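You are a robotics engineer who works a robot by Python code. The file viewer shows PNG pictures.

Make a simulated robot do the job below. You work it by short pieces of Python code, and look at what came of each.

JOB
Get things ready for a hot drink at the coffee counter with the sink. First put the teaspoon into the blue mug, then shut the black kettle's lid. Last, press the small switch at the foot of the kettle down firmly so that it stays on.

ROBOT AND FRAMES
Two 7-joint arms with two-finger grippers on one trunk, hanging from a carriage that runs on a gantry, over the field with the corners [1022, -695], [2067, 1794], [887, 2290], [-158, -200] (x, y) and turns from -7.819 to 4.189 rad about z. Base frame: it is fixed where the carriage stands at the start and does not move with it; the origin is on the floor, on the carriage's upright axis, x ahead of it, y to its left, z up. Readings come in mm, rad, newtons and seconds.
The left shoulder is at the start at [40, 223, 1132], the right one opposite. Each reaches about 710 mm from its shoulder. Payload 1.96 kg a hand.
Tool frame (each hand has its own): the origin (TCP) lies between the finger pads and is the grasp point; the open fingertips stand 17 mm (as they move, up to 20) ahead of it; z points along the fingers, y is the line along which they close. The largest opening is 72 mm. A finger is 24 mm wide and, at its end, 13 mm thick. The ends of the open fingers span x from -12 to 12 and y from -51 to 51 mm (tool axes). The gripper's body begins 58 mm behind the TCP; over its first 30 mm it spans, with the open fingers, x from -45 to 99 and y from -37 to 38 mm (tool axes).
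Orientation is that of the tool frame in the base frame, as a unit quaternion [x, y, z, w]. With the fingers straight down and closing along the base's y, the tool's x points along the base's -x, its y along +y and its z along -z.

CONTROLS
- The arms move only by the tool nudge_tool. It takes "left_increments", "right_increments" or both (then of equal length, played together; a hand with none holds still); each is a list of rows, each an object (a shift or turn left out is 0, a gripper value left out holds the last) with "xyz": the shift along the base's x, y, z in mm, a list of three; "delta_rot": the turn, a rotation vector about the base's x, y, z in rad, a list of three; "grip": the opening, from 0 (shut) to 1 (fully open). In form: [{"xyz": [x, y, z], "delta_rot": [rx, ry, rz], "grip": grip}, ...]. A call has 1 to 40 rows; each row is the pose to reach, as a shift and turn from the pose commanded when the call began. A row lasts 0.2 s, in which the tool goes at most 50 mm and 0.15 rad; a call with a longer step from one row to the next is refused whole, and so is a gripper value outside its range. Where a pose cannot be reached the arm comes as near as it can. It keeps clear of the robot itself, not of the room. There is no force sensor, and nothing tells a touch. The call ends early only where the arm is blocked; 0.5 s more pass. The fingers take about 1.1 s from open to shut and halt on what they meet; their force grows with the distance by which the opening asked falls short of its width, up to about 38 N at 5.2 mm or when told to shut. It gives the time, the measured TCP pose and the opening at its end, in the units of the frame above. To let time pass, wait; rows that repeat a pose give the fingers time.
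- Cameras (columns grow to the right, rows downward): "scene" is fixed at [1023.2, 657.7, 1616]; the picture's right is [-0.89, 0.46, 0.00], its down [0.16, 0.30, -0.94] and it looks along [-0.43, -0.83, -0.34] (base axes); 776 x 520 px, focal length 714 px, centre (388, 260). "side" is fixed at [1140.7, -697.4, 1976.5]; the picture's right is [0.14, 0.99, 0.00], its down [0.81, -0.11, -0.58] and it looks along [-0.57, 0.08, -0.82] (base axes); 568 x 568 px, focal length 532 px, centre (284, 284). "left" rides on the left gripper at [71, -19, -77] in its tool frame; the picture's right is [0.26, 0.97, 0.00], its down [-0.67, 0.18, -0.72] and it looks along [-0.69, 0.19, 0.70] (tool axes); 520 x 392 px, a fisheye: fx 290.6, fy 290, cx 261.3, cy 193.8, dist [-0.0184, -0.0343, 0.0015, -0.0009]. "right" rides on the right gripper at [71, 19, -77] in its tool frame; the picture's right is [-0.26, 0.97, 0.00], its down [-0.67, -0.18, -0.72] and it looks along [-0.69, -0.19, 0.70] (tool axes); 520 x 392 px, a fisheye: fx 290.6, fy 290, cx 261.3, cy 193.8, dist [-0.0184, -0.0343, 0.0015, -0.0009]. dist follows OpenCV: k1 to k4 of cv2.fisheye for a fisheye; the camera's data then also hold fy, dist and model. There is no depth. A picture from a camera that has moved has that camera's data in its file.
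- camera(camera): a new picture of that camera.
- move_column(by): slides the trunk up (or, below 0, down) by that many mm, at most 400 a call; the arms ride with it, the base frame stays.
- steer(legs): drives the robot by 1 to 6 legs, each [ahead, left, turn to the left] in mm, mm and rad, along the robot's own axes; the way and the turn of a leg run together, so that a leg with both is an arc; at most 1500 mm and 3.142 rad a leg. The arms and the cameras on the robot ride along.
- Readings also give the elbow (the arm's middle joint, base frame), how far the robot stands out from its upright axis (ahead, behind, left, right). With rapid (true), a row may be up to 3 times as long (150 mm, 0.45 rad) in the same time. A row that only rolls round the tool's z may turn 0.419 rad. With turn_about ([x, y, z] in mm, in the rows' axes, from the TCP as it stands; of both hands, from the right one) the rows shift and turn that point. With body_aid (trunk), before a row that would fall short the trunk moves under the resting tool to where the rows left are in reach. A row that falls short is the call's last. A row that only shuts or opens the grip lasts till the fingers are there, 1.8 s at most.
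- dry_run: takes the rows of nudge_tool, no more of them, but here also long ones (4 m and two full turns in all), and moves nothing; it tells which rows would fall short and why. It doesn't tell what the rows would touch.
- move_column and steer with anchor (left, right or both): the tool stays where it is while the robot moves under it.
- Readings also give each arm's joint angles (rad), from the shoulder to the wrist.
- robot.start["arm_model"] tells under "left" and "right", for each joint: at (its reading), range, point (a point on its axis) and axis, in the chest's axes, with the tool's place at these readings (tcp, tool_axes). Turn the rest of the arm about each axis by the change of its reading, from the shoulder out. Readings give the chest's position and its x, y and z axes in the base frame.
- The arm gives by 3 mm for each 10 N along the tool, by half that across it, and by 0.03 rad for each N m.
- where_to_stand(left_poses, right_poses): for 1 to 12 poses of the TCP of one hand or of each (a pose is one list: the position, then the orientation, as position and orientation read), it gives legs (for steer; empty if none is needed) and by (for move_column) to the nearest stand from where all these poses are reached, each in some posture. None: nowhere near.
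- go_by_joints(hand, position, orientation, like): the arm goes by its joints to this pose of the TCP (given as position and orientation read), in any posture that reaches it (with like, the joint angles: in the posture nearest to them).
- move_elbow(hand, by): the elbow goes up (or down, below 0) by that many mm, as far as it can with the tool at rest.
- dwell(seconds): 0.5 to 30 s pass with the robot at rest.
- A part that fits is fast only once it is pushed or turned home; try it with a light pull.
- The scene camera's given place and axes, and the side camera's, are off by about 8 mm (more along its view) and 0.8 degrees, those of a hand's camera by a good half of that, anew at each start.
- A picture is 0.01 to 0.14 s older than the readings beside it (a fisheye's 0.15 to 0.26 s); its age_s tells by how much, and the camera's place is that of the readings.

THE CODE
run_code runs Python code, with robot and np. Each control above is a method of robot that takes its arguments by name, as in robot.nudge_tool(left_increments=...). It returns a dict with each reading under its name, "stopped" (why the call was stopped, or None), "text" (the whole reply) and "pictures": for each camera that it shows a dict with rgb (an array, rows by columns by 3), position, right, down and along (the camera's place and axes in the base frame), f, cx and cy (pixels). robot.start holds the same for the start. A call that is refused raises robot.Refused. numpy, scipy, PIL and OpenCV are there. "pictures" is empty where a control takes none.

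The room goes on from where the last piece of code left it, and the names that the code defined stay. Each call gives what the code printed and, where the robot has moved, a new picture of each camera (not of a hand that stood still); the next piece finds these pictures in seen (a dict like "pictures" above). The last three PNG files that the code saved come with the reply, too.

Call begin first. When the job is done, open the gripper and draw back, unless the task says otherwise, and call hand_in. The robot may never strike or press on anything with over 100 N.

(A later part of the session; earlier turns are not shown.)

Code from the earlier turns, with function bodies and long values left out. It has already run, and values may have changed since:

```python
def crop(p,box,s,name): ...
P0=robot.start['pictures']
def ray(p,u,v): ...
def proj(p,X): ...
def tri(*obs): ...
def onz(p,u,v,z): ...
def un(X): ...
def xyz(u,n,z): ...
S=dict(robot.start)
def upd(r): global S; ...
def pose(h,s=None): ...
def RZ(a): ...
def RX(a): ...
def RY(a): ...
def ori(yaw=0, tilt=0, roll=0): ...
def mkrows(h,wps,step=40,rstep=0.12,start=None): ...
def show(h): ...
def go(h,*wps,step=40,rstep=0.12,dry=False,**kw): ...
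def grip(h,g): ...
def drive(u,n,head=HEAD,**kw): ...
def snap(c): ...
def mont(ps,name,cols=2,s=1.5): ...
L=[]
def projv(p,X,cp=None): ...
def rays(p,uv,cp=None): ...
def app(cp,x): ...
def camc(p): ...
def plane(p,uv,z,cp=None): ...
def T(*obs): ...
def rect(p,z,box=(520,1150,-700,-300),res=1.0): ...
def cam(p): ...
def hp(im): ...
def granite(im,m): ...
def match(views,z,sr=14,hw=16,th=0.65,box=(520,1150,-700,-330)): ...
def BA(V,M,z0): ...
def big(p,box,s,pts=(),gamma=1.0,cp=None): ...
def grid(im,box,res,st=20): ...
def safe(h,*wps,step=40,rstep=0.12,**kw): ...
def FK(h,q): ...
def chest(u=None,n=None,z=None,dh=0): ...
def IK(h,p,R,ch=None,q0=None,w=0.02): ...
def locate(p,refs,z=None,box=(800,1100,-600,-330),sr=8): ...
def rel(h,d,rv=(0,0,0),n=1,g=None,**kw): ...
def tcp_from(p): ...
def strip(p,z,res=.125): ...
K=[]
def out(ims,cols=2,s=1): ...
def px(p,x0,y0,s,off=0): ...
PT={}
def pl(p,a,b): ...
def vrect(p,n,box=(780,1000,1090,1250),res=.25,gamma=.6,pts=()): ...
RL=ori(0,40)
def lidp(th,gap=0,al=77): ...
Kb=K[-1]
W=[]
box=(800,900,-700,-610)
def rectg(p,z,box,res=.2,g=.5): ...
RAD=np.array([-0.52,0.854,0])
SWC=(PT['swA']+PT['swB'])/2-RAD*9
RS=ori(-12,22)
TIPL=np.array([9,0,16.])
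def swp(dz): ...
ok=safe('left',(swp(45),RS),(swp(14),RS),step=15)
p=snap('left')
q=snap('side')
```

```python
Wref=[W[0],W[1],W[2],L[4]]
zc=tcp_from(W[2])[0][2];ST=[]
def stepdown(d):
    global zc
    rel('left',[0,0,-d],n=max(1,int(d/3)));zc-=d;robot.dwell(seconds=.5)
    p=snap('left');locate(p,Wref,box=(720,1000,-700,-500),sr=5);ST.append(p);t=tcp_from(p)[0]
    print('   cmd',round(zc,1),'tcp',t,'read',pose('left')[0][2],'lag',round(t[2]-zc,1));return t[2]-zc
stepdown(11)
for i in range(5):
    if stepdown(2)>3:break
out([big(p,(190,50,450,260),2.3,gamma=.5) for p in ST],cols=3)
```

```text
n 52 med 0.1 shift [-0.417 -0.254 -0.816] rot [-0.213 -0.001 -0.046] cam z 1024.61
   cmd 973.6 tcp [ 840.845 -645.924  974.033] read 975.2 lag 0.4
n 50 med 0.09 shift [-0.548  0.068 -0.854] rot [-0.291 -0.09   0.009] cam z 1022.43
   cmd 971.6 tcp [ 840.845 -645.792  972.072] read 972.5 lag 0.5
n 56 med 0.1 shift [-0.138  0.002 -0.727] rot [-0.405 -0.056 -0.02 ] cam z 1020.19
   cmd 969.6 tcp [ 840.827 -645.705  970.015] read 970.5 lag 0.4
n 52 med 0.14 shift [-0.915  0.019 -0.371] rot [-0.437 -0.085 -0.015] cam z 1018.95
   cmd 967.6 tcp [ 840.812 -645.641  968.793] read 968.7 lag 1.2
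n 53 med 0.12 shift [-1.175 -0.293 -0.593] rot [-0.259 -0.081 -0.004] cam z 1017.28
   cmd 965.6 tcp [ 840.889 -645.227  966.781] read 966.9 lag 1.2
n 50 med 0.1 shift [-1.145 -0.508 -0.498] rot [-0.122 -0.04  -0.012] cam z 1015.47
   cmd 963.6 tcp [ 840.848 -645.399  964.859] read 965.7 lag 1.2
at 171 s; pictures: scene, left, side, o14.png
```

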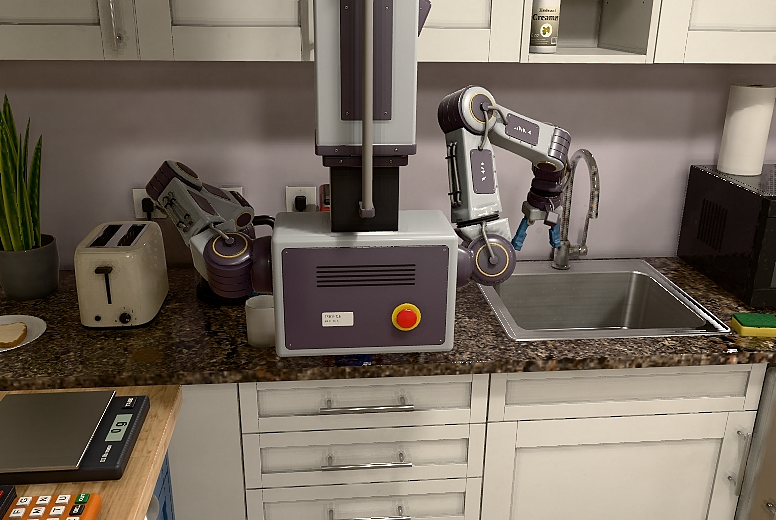

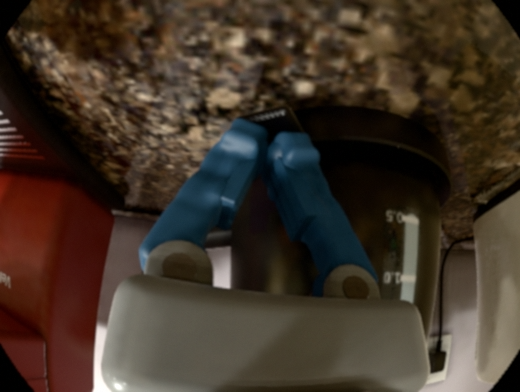

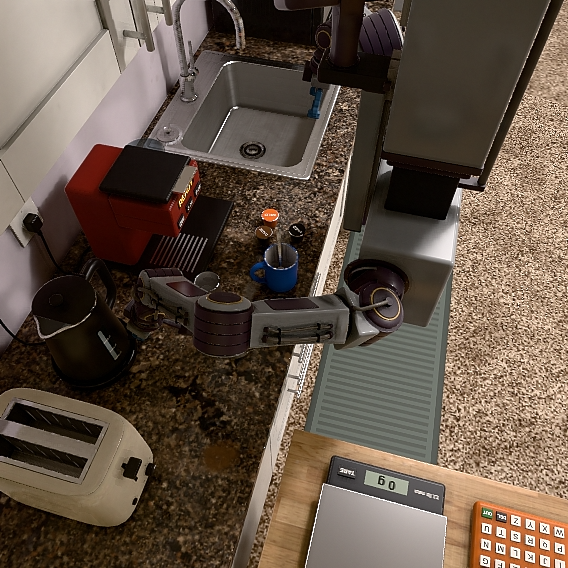

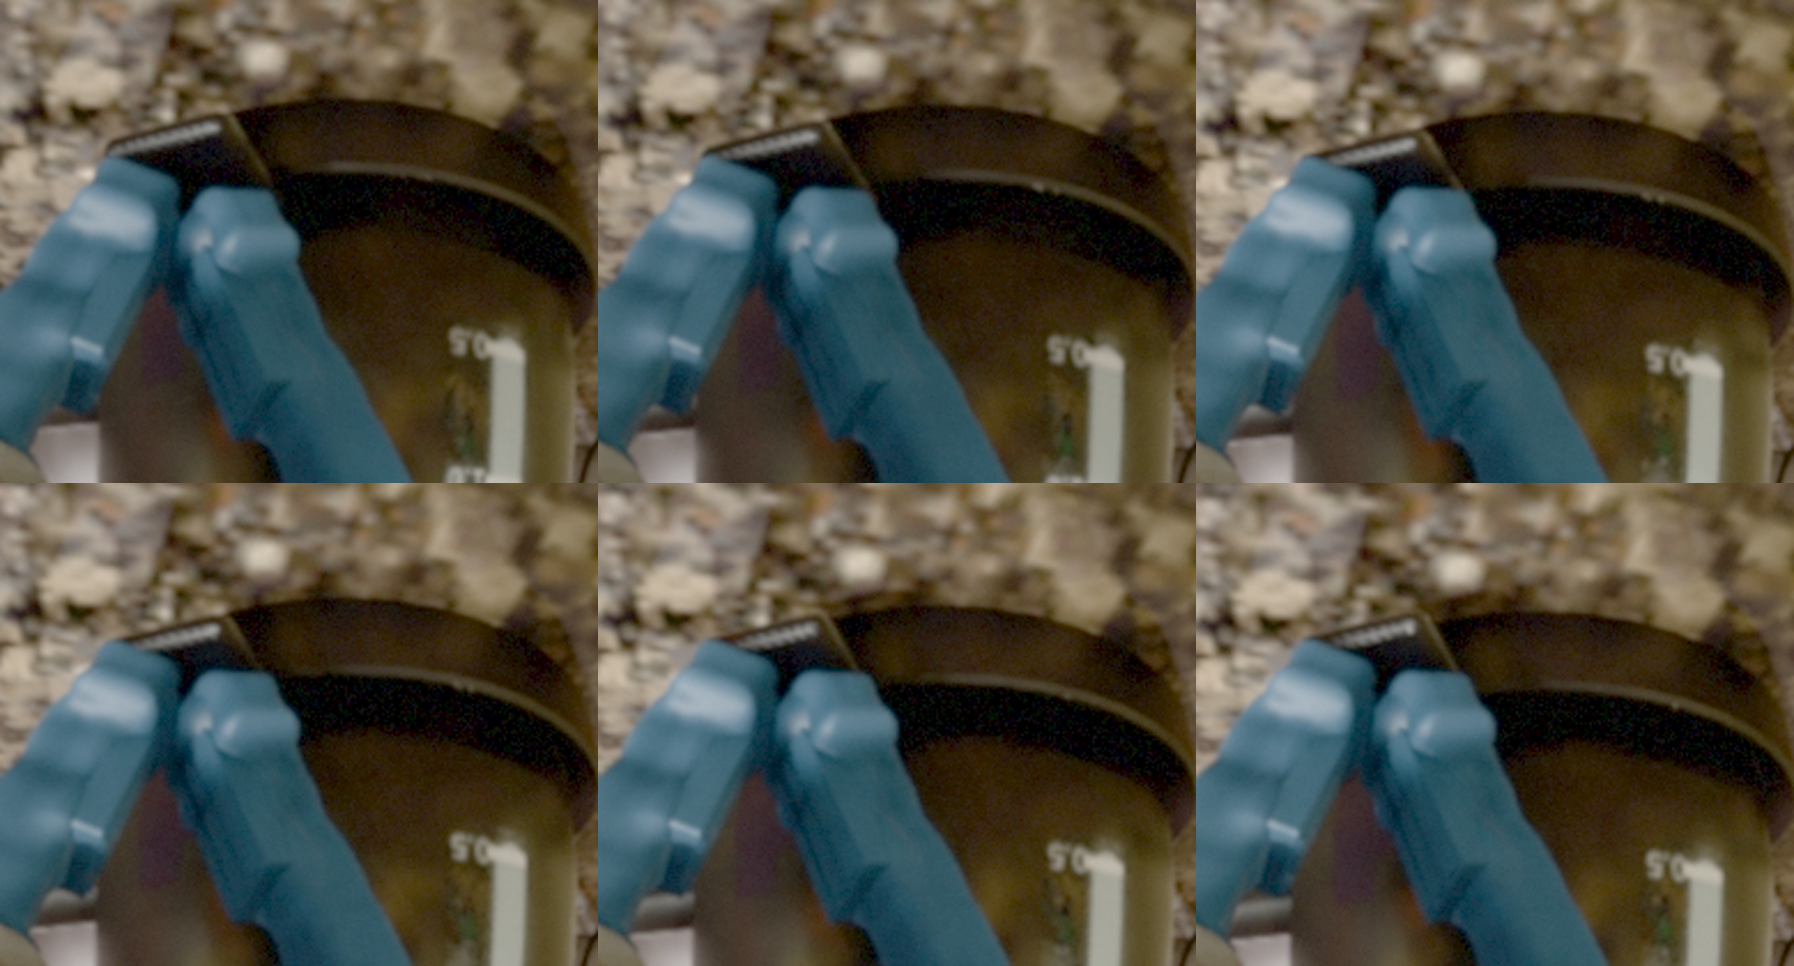

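```python
p=snap('left');locate(p,Wref,box=(720,1000,-700,-500),sr=5);tn=tcp_from(p)[0];print('now',tn,'cmd',zc,len(ST))
n0=len(ST)
if abs(tn[2]-964.9)<1.5 and abs(zc-963.6)<.3:
    for i in range(6):
        if stepdown(1.5)>3.2:break
    out([big(p,(190,50,450,260),2.3,gamma=.5) for p in ST[n0:]],cols=3)
```

```text
n 50 med 0.11 shift [-1.147 -0.509 -0.486] rot [-0.117 -0.04  -0.01 ] cam z 1015.48
now [ 840.845 -645.396  964.863] cmd 963.6175018054017 6
n 49 med 0.12 shift [-0.888 -0.817 -0.222] rot [-0.169 -0.058 -0.042] cam z 1013.45
   cmd 962.1 tcp [ 841.88 -645.44  962.86] read 961.9 lag 0.7
n 49 med 0.13 shift [-0.732  0.315 -0.617] rot [-0.099 -0.037 -0.025] cam z 1011.45
   cmd 960.6 tcp [ 841.886 -645.47   960.749] read 961.0 lag 0.1
n 49 med 0.12 shift [-0.658  0.319 -0.641] rot [-0.122 -0.078  0.008] cam z 1010.94
   cmd 959.1 tcp [ 841.897 -645.498  960.29 ] read 960.5 lag 1.2
n 49 med 0.12 shift [-1.299  0.13   0.682] rot [-0.154 -0.014 -0.004] cam z 1010.7
   cmd 957.6 tcp [ 841.916 -645.565  960.058] read 959.4 lag 2.4
n 44 med 0.11 shift [-1.396 -0.009  0.875] rot [-0.054  0.022  0.033] cam z 1010.47
   cmd 956.1 tcp [ 841.892 -645.625  959.889] read 959.2 lag 3.8
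at 176 s; pictures: scene, left, side, o15.png
```

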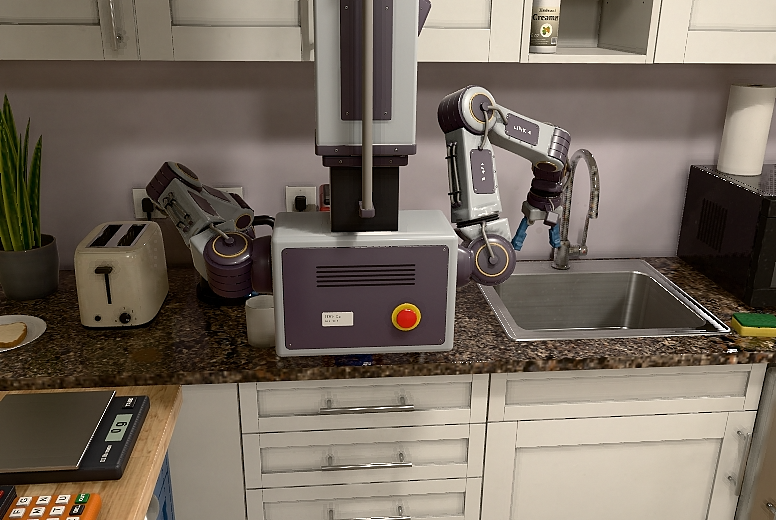

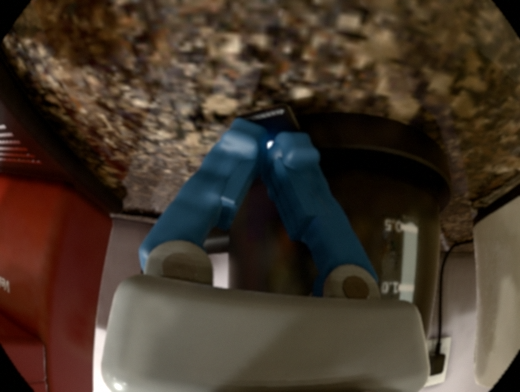

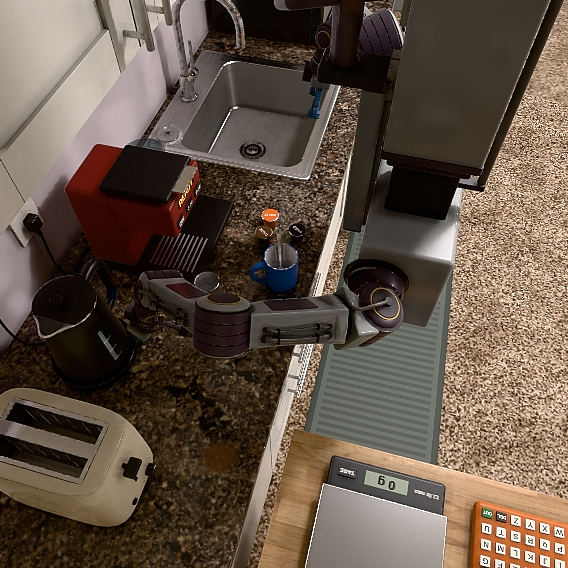

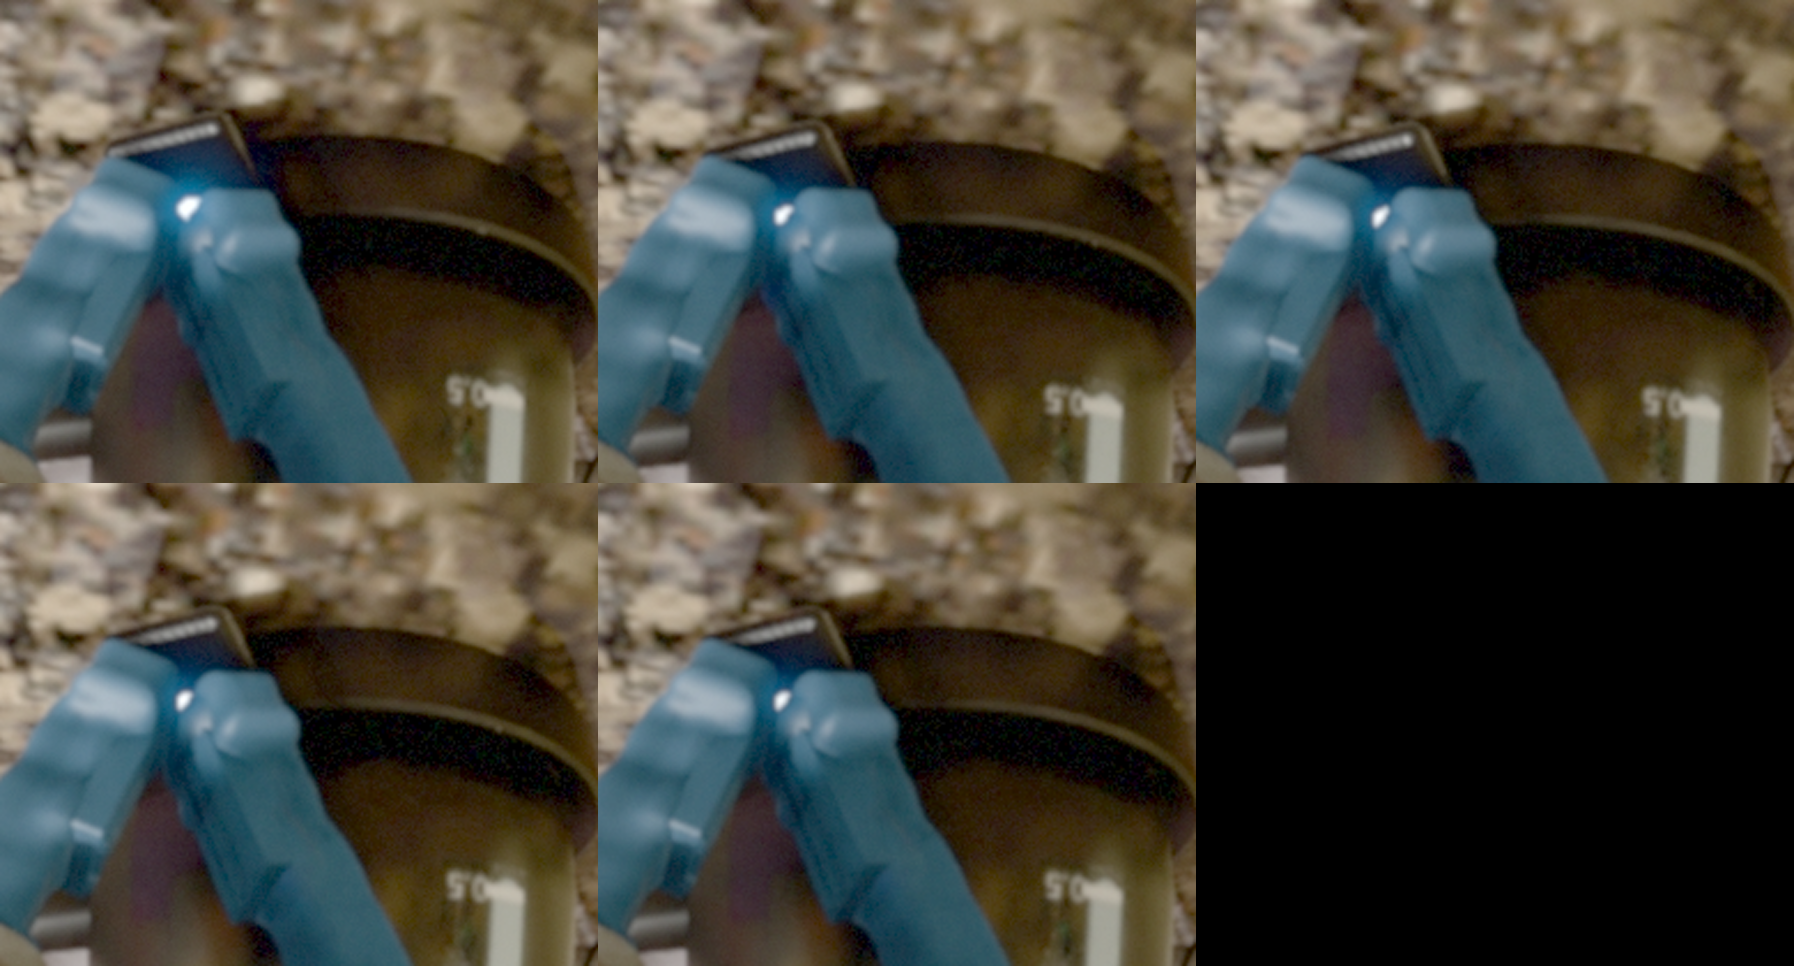

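```python
rel('left',[0,0,32],n=5)
ok=safe('left',(swp(45),RS),([880,-595,1030],ori(-25,18)),step=20)
if ok:
    grip('left',1);robot.dwell(seconds=2);p=snap('left');W.append(p)
    locate(p,[W[0],W[1],L[4]],box=(700,1060,-720,-480))
    out([big(q,(130,0,390,260),3.4,[PT['swA'],PT['swB'],PT['g1.0']],gamma=.5) for q in (W[1],p)])
```

```text
left p [ 879.596 -595.758 1030.1  ] z [-0.129 -0.285 -0.95 ] y [ 0.906 -0.423  0.004] w 0.0 q [2.346, 0.773, 0.641, 1.752, 0.843, -0.316, -1.066] elbow [ 989.862 -341.389 1317.1  ] chest [ 599.885 -140.538 1193.6  ]
left width 71.4
n 62 med 0.05 shift [-0.793 -0.077 -0.067] rot [-0.087 -0.058  0.06 ] cam z 1086.49
at 183 s; pictures: scene, left, side, o16.png
```

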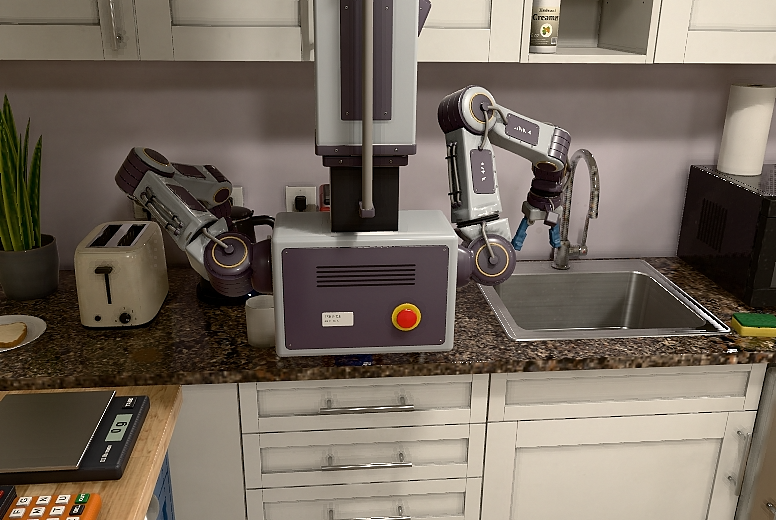

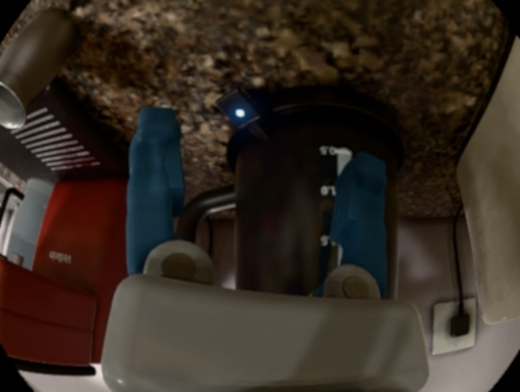

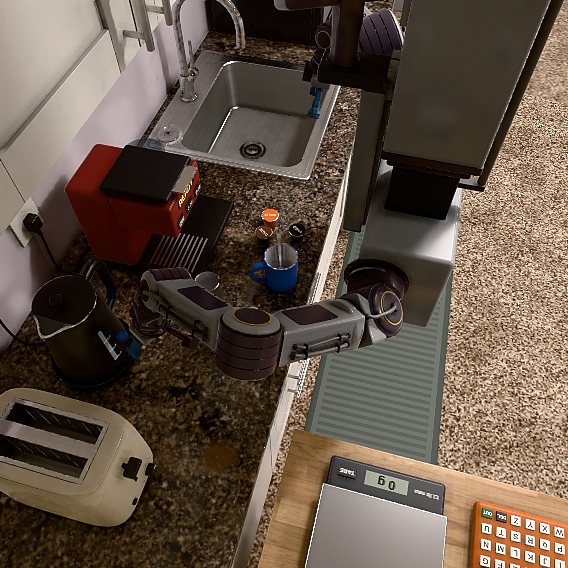

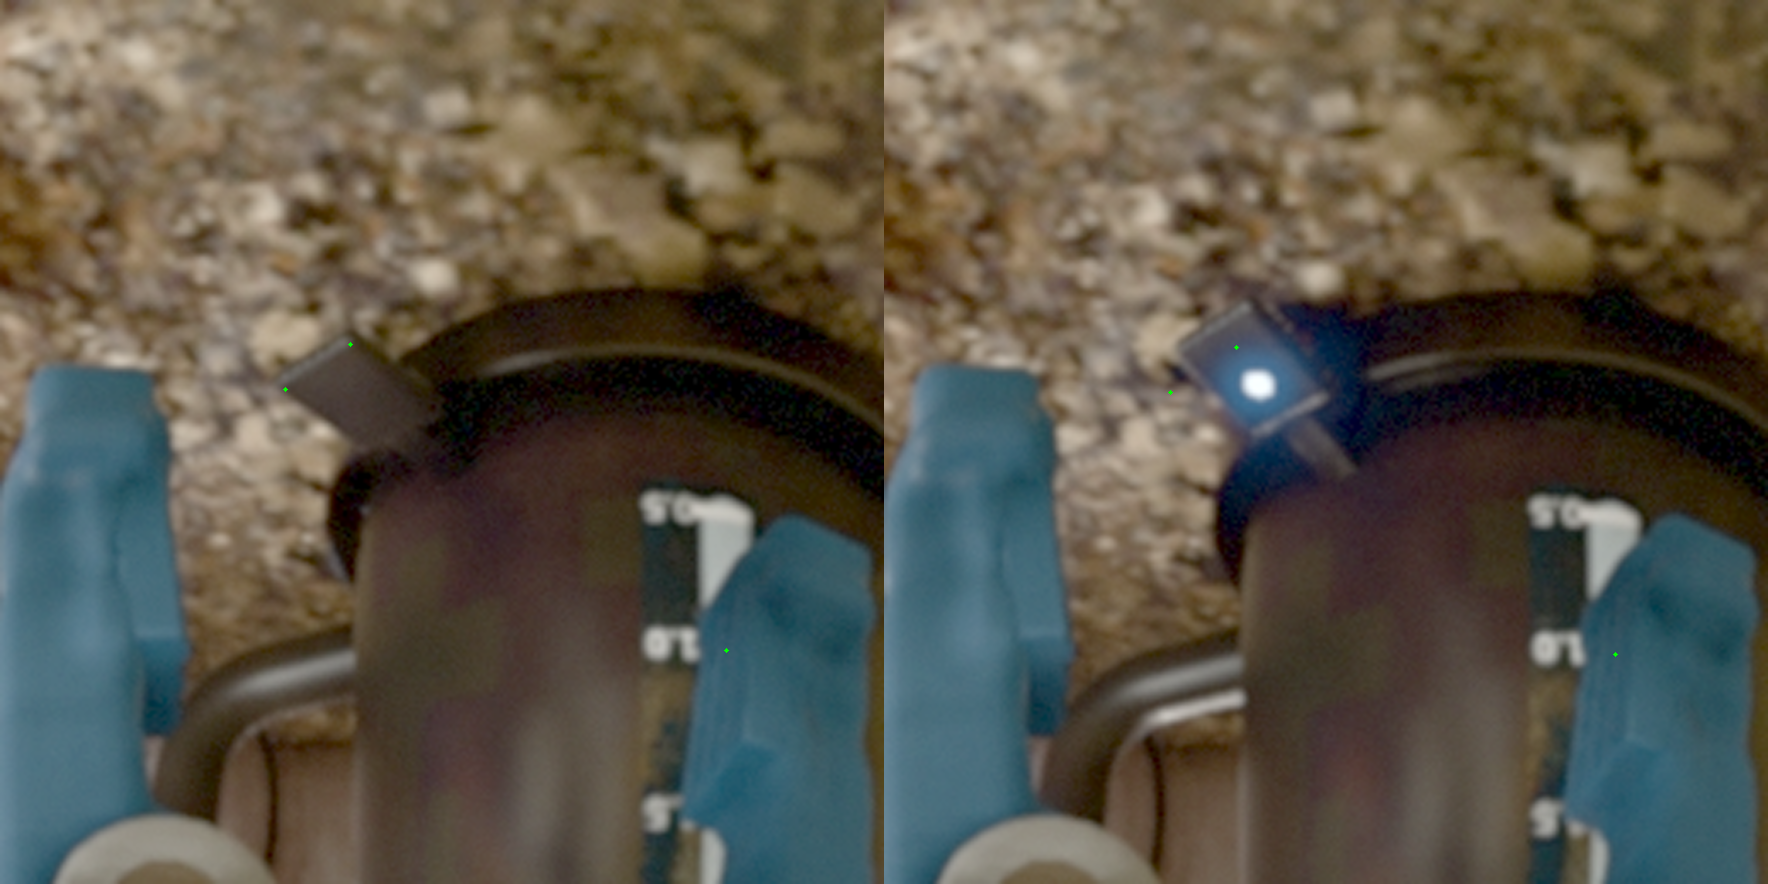

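```python
ok=safe('left',([875,-575,1100],ori(-15,15)),([860,-550,1160],ori(0,15)),step=25)
if ok:
    drive(600,150);drive(330,200);show('left');show('right')
    robot.dwell(seconds=1);q=snap('side');s_=snap('scene')
    out([big(x_,(0,130,340,500),2.6,gamma=.75) for x_ in (P0['side'],q)])
    out([big(x_,(60,160,460,380),2.3,gamma=.75) for x_ in (P0['scene'],s_)])
    print(S['left_gripper_width'],S['right_gripper_width'])
```

```text
left p [ 860.454 -550.653 1161.   ] z [ 0.001 -0.256 -0.967] y [ 1.    -0.     0.001] w 71.4 q [2.681, 0.642, 0.757, 1.799, 1.204, -0.579, -0.579] elbow [ 963.839 -297.977 1379.1  ] chest [ 599.885 -140.538 1193.6  ]
robot [601.426 149.653  -1.968]
robot [327.901 201.673  -1.965]
left p [ 586.58  -206.524 1160.   ] z [ 0.001 -0.253 -0.967] y [1.    0.004 0.   ] w 71.4 q [2.679, 0.641, 0.757, 1.798, 1.204, -0.581, -0.581] elbow [ 691.706   45.364 1381.2  ] chest [ 325.86  202.66 1192.4 ]
right p [ -62.372  -72.585 1148.   ] z [ 0.036 -0.167 -0.985] y [0.984 0.176 0.006] w 72.0 q [2.829, -0.199, -1.114, 2.154, -0.803, -0.789, -0.606] elbow [ 132.8     70.144 1433.3  ] chest [ 325.86  202.66 1192.4 ]
71.4 72.0
at 189 s; pictures: scene, right, left, side, o17.png, o18.png
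```

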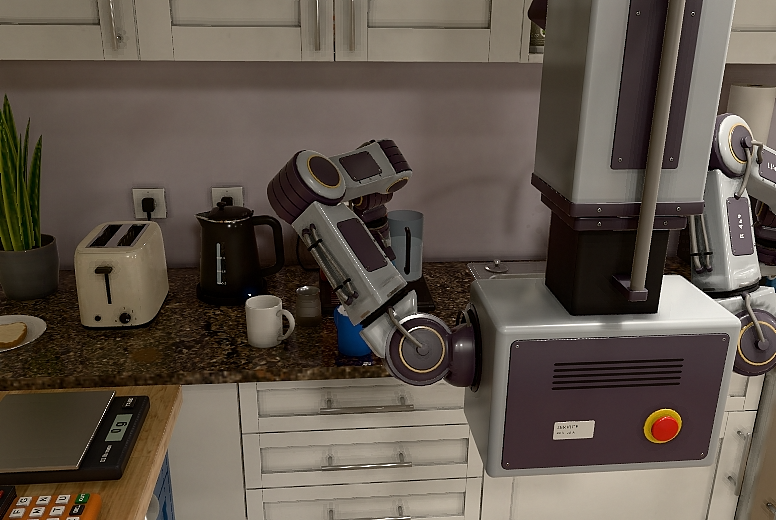

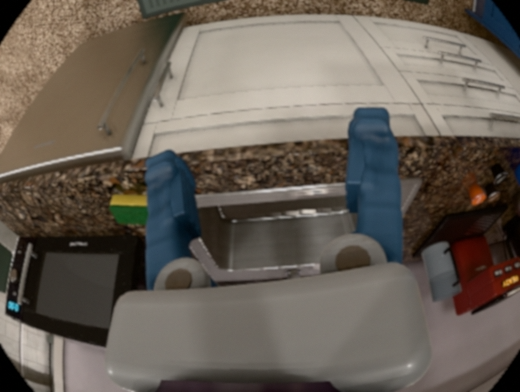

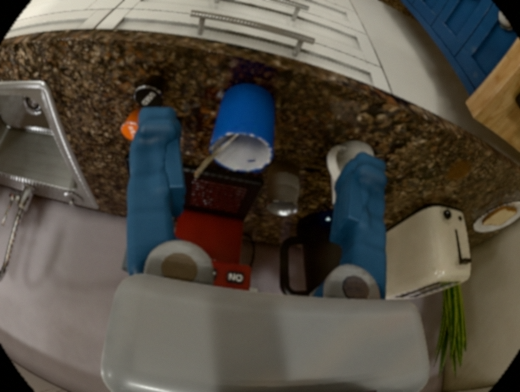

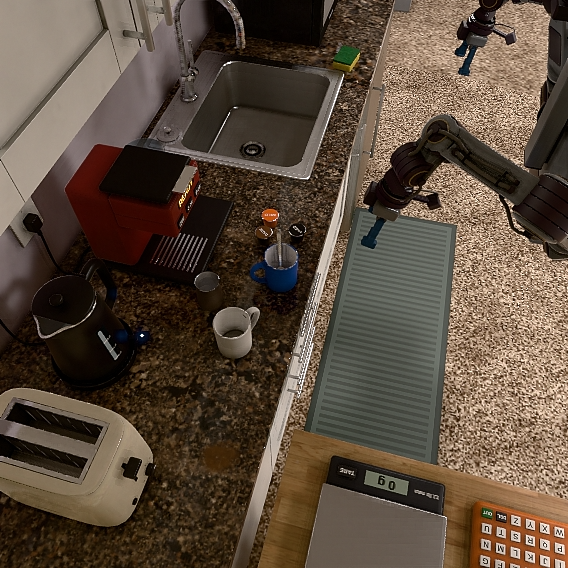

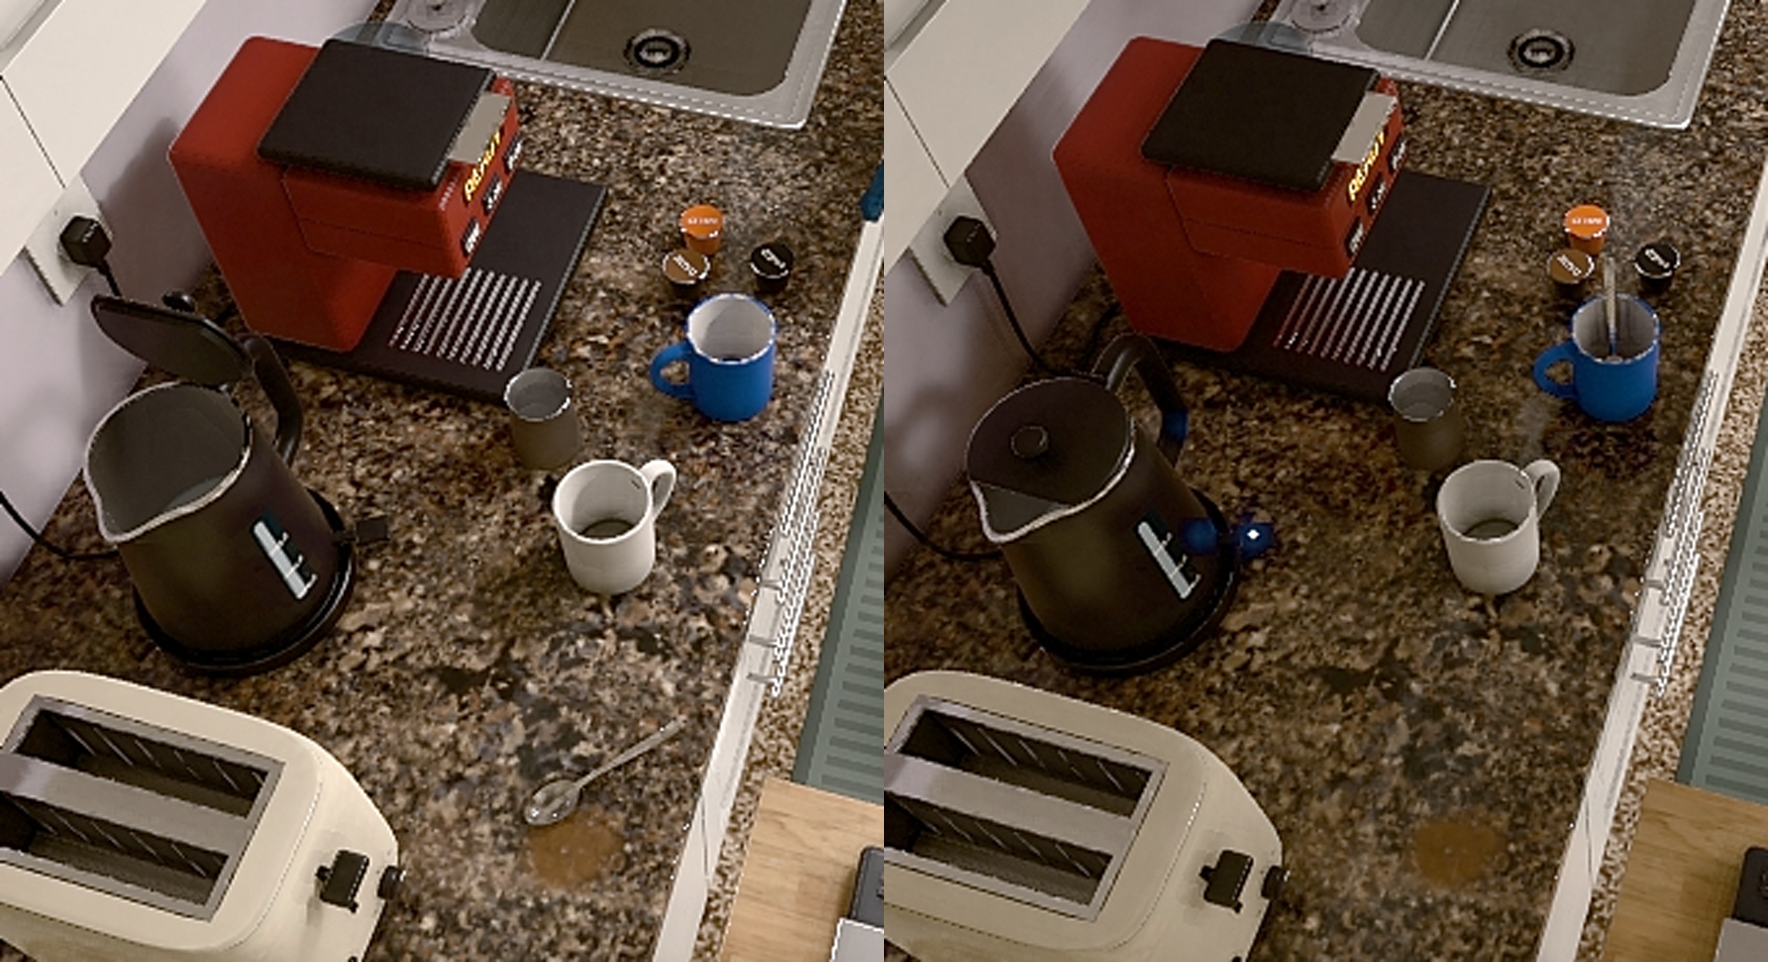

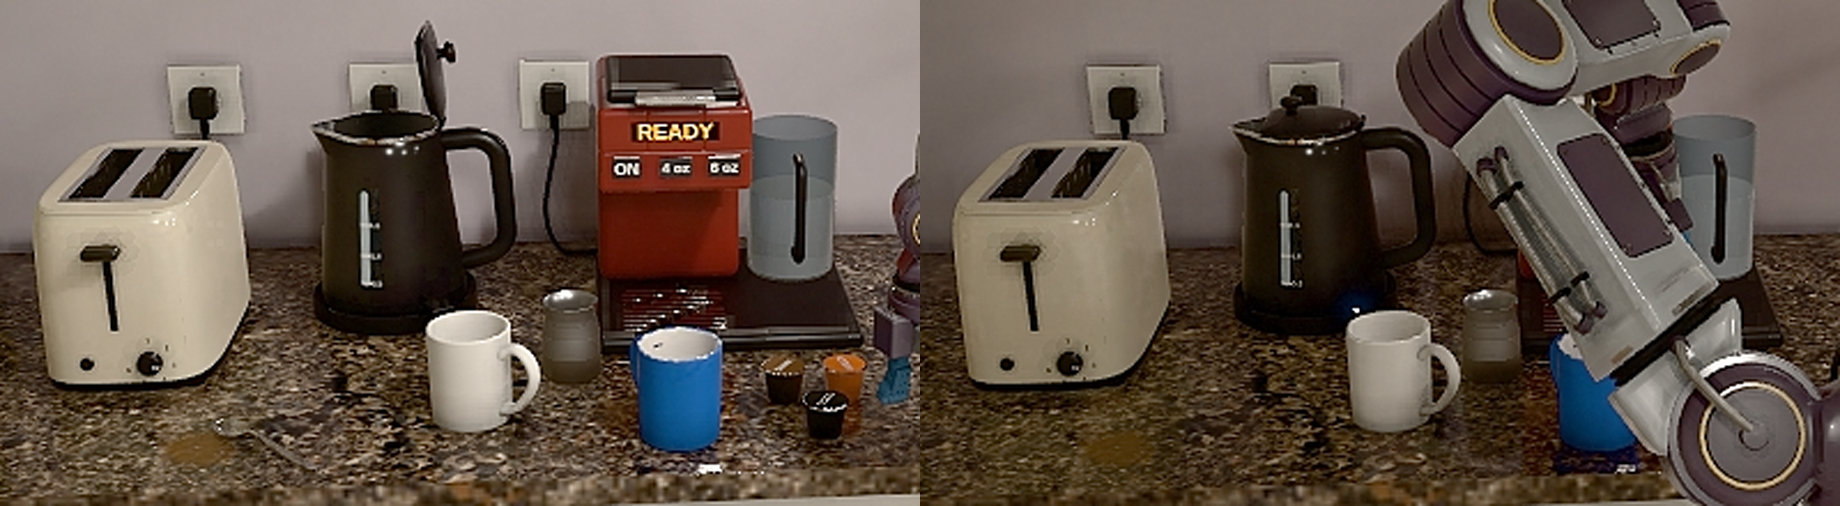

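Request:
hand_in()

```text
Handed in.
```

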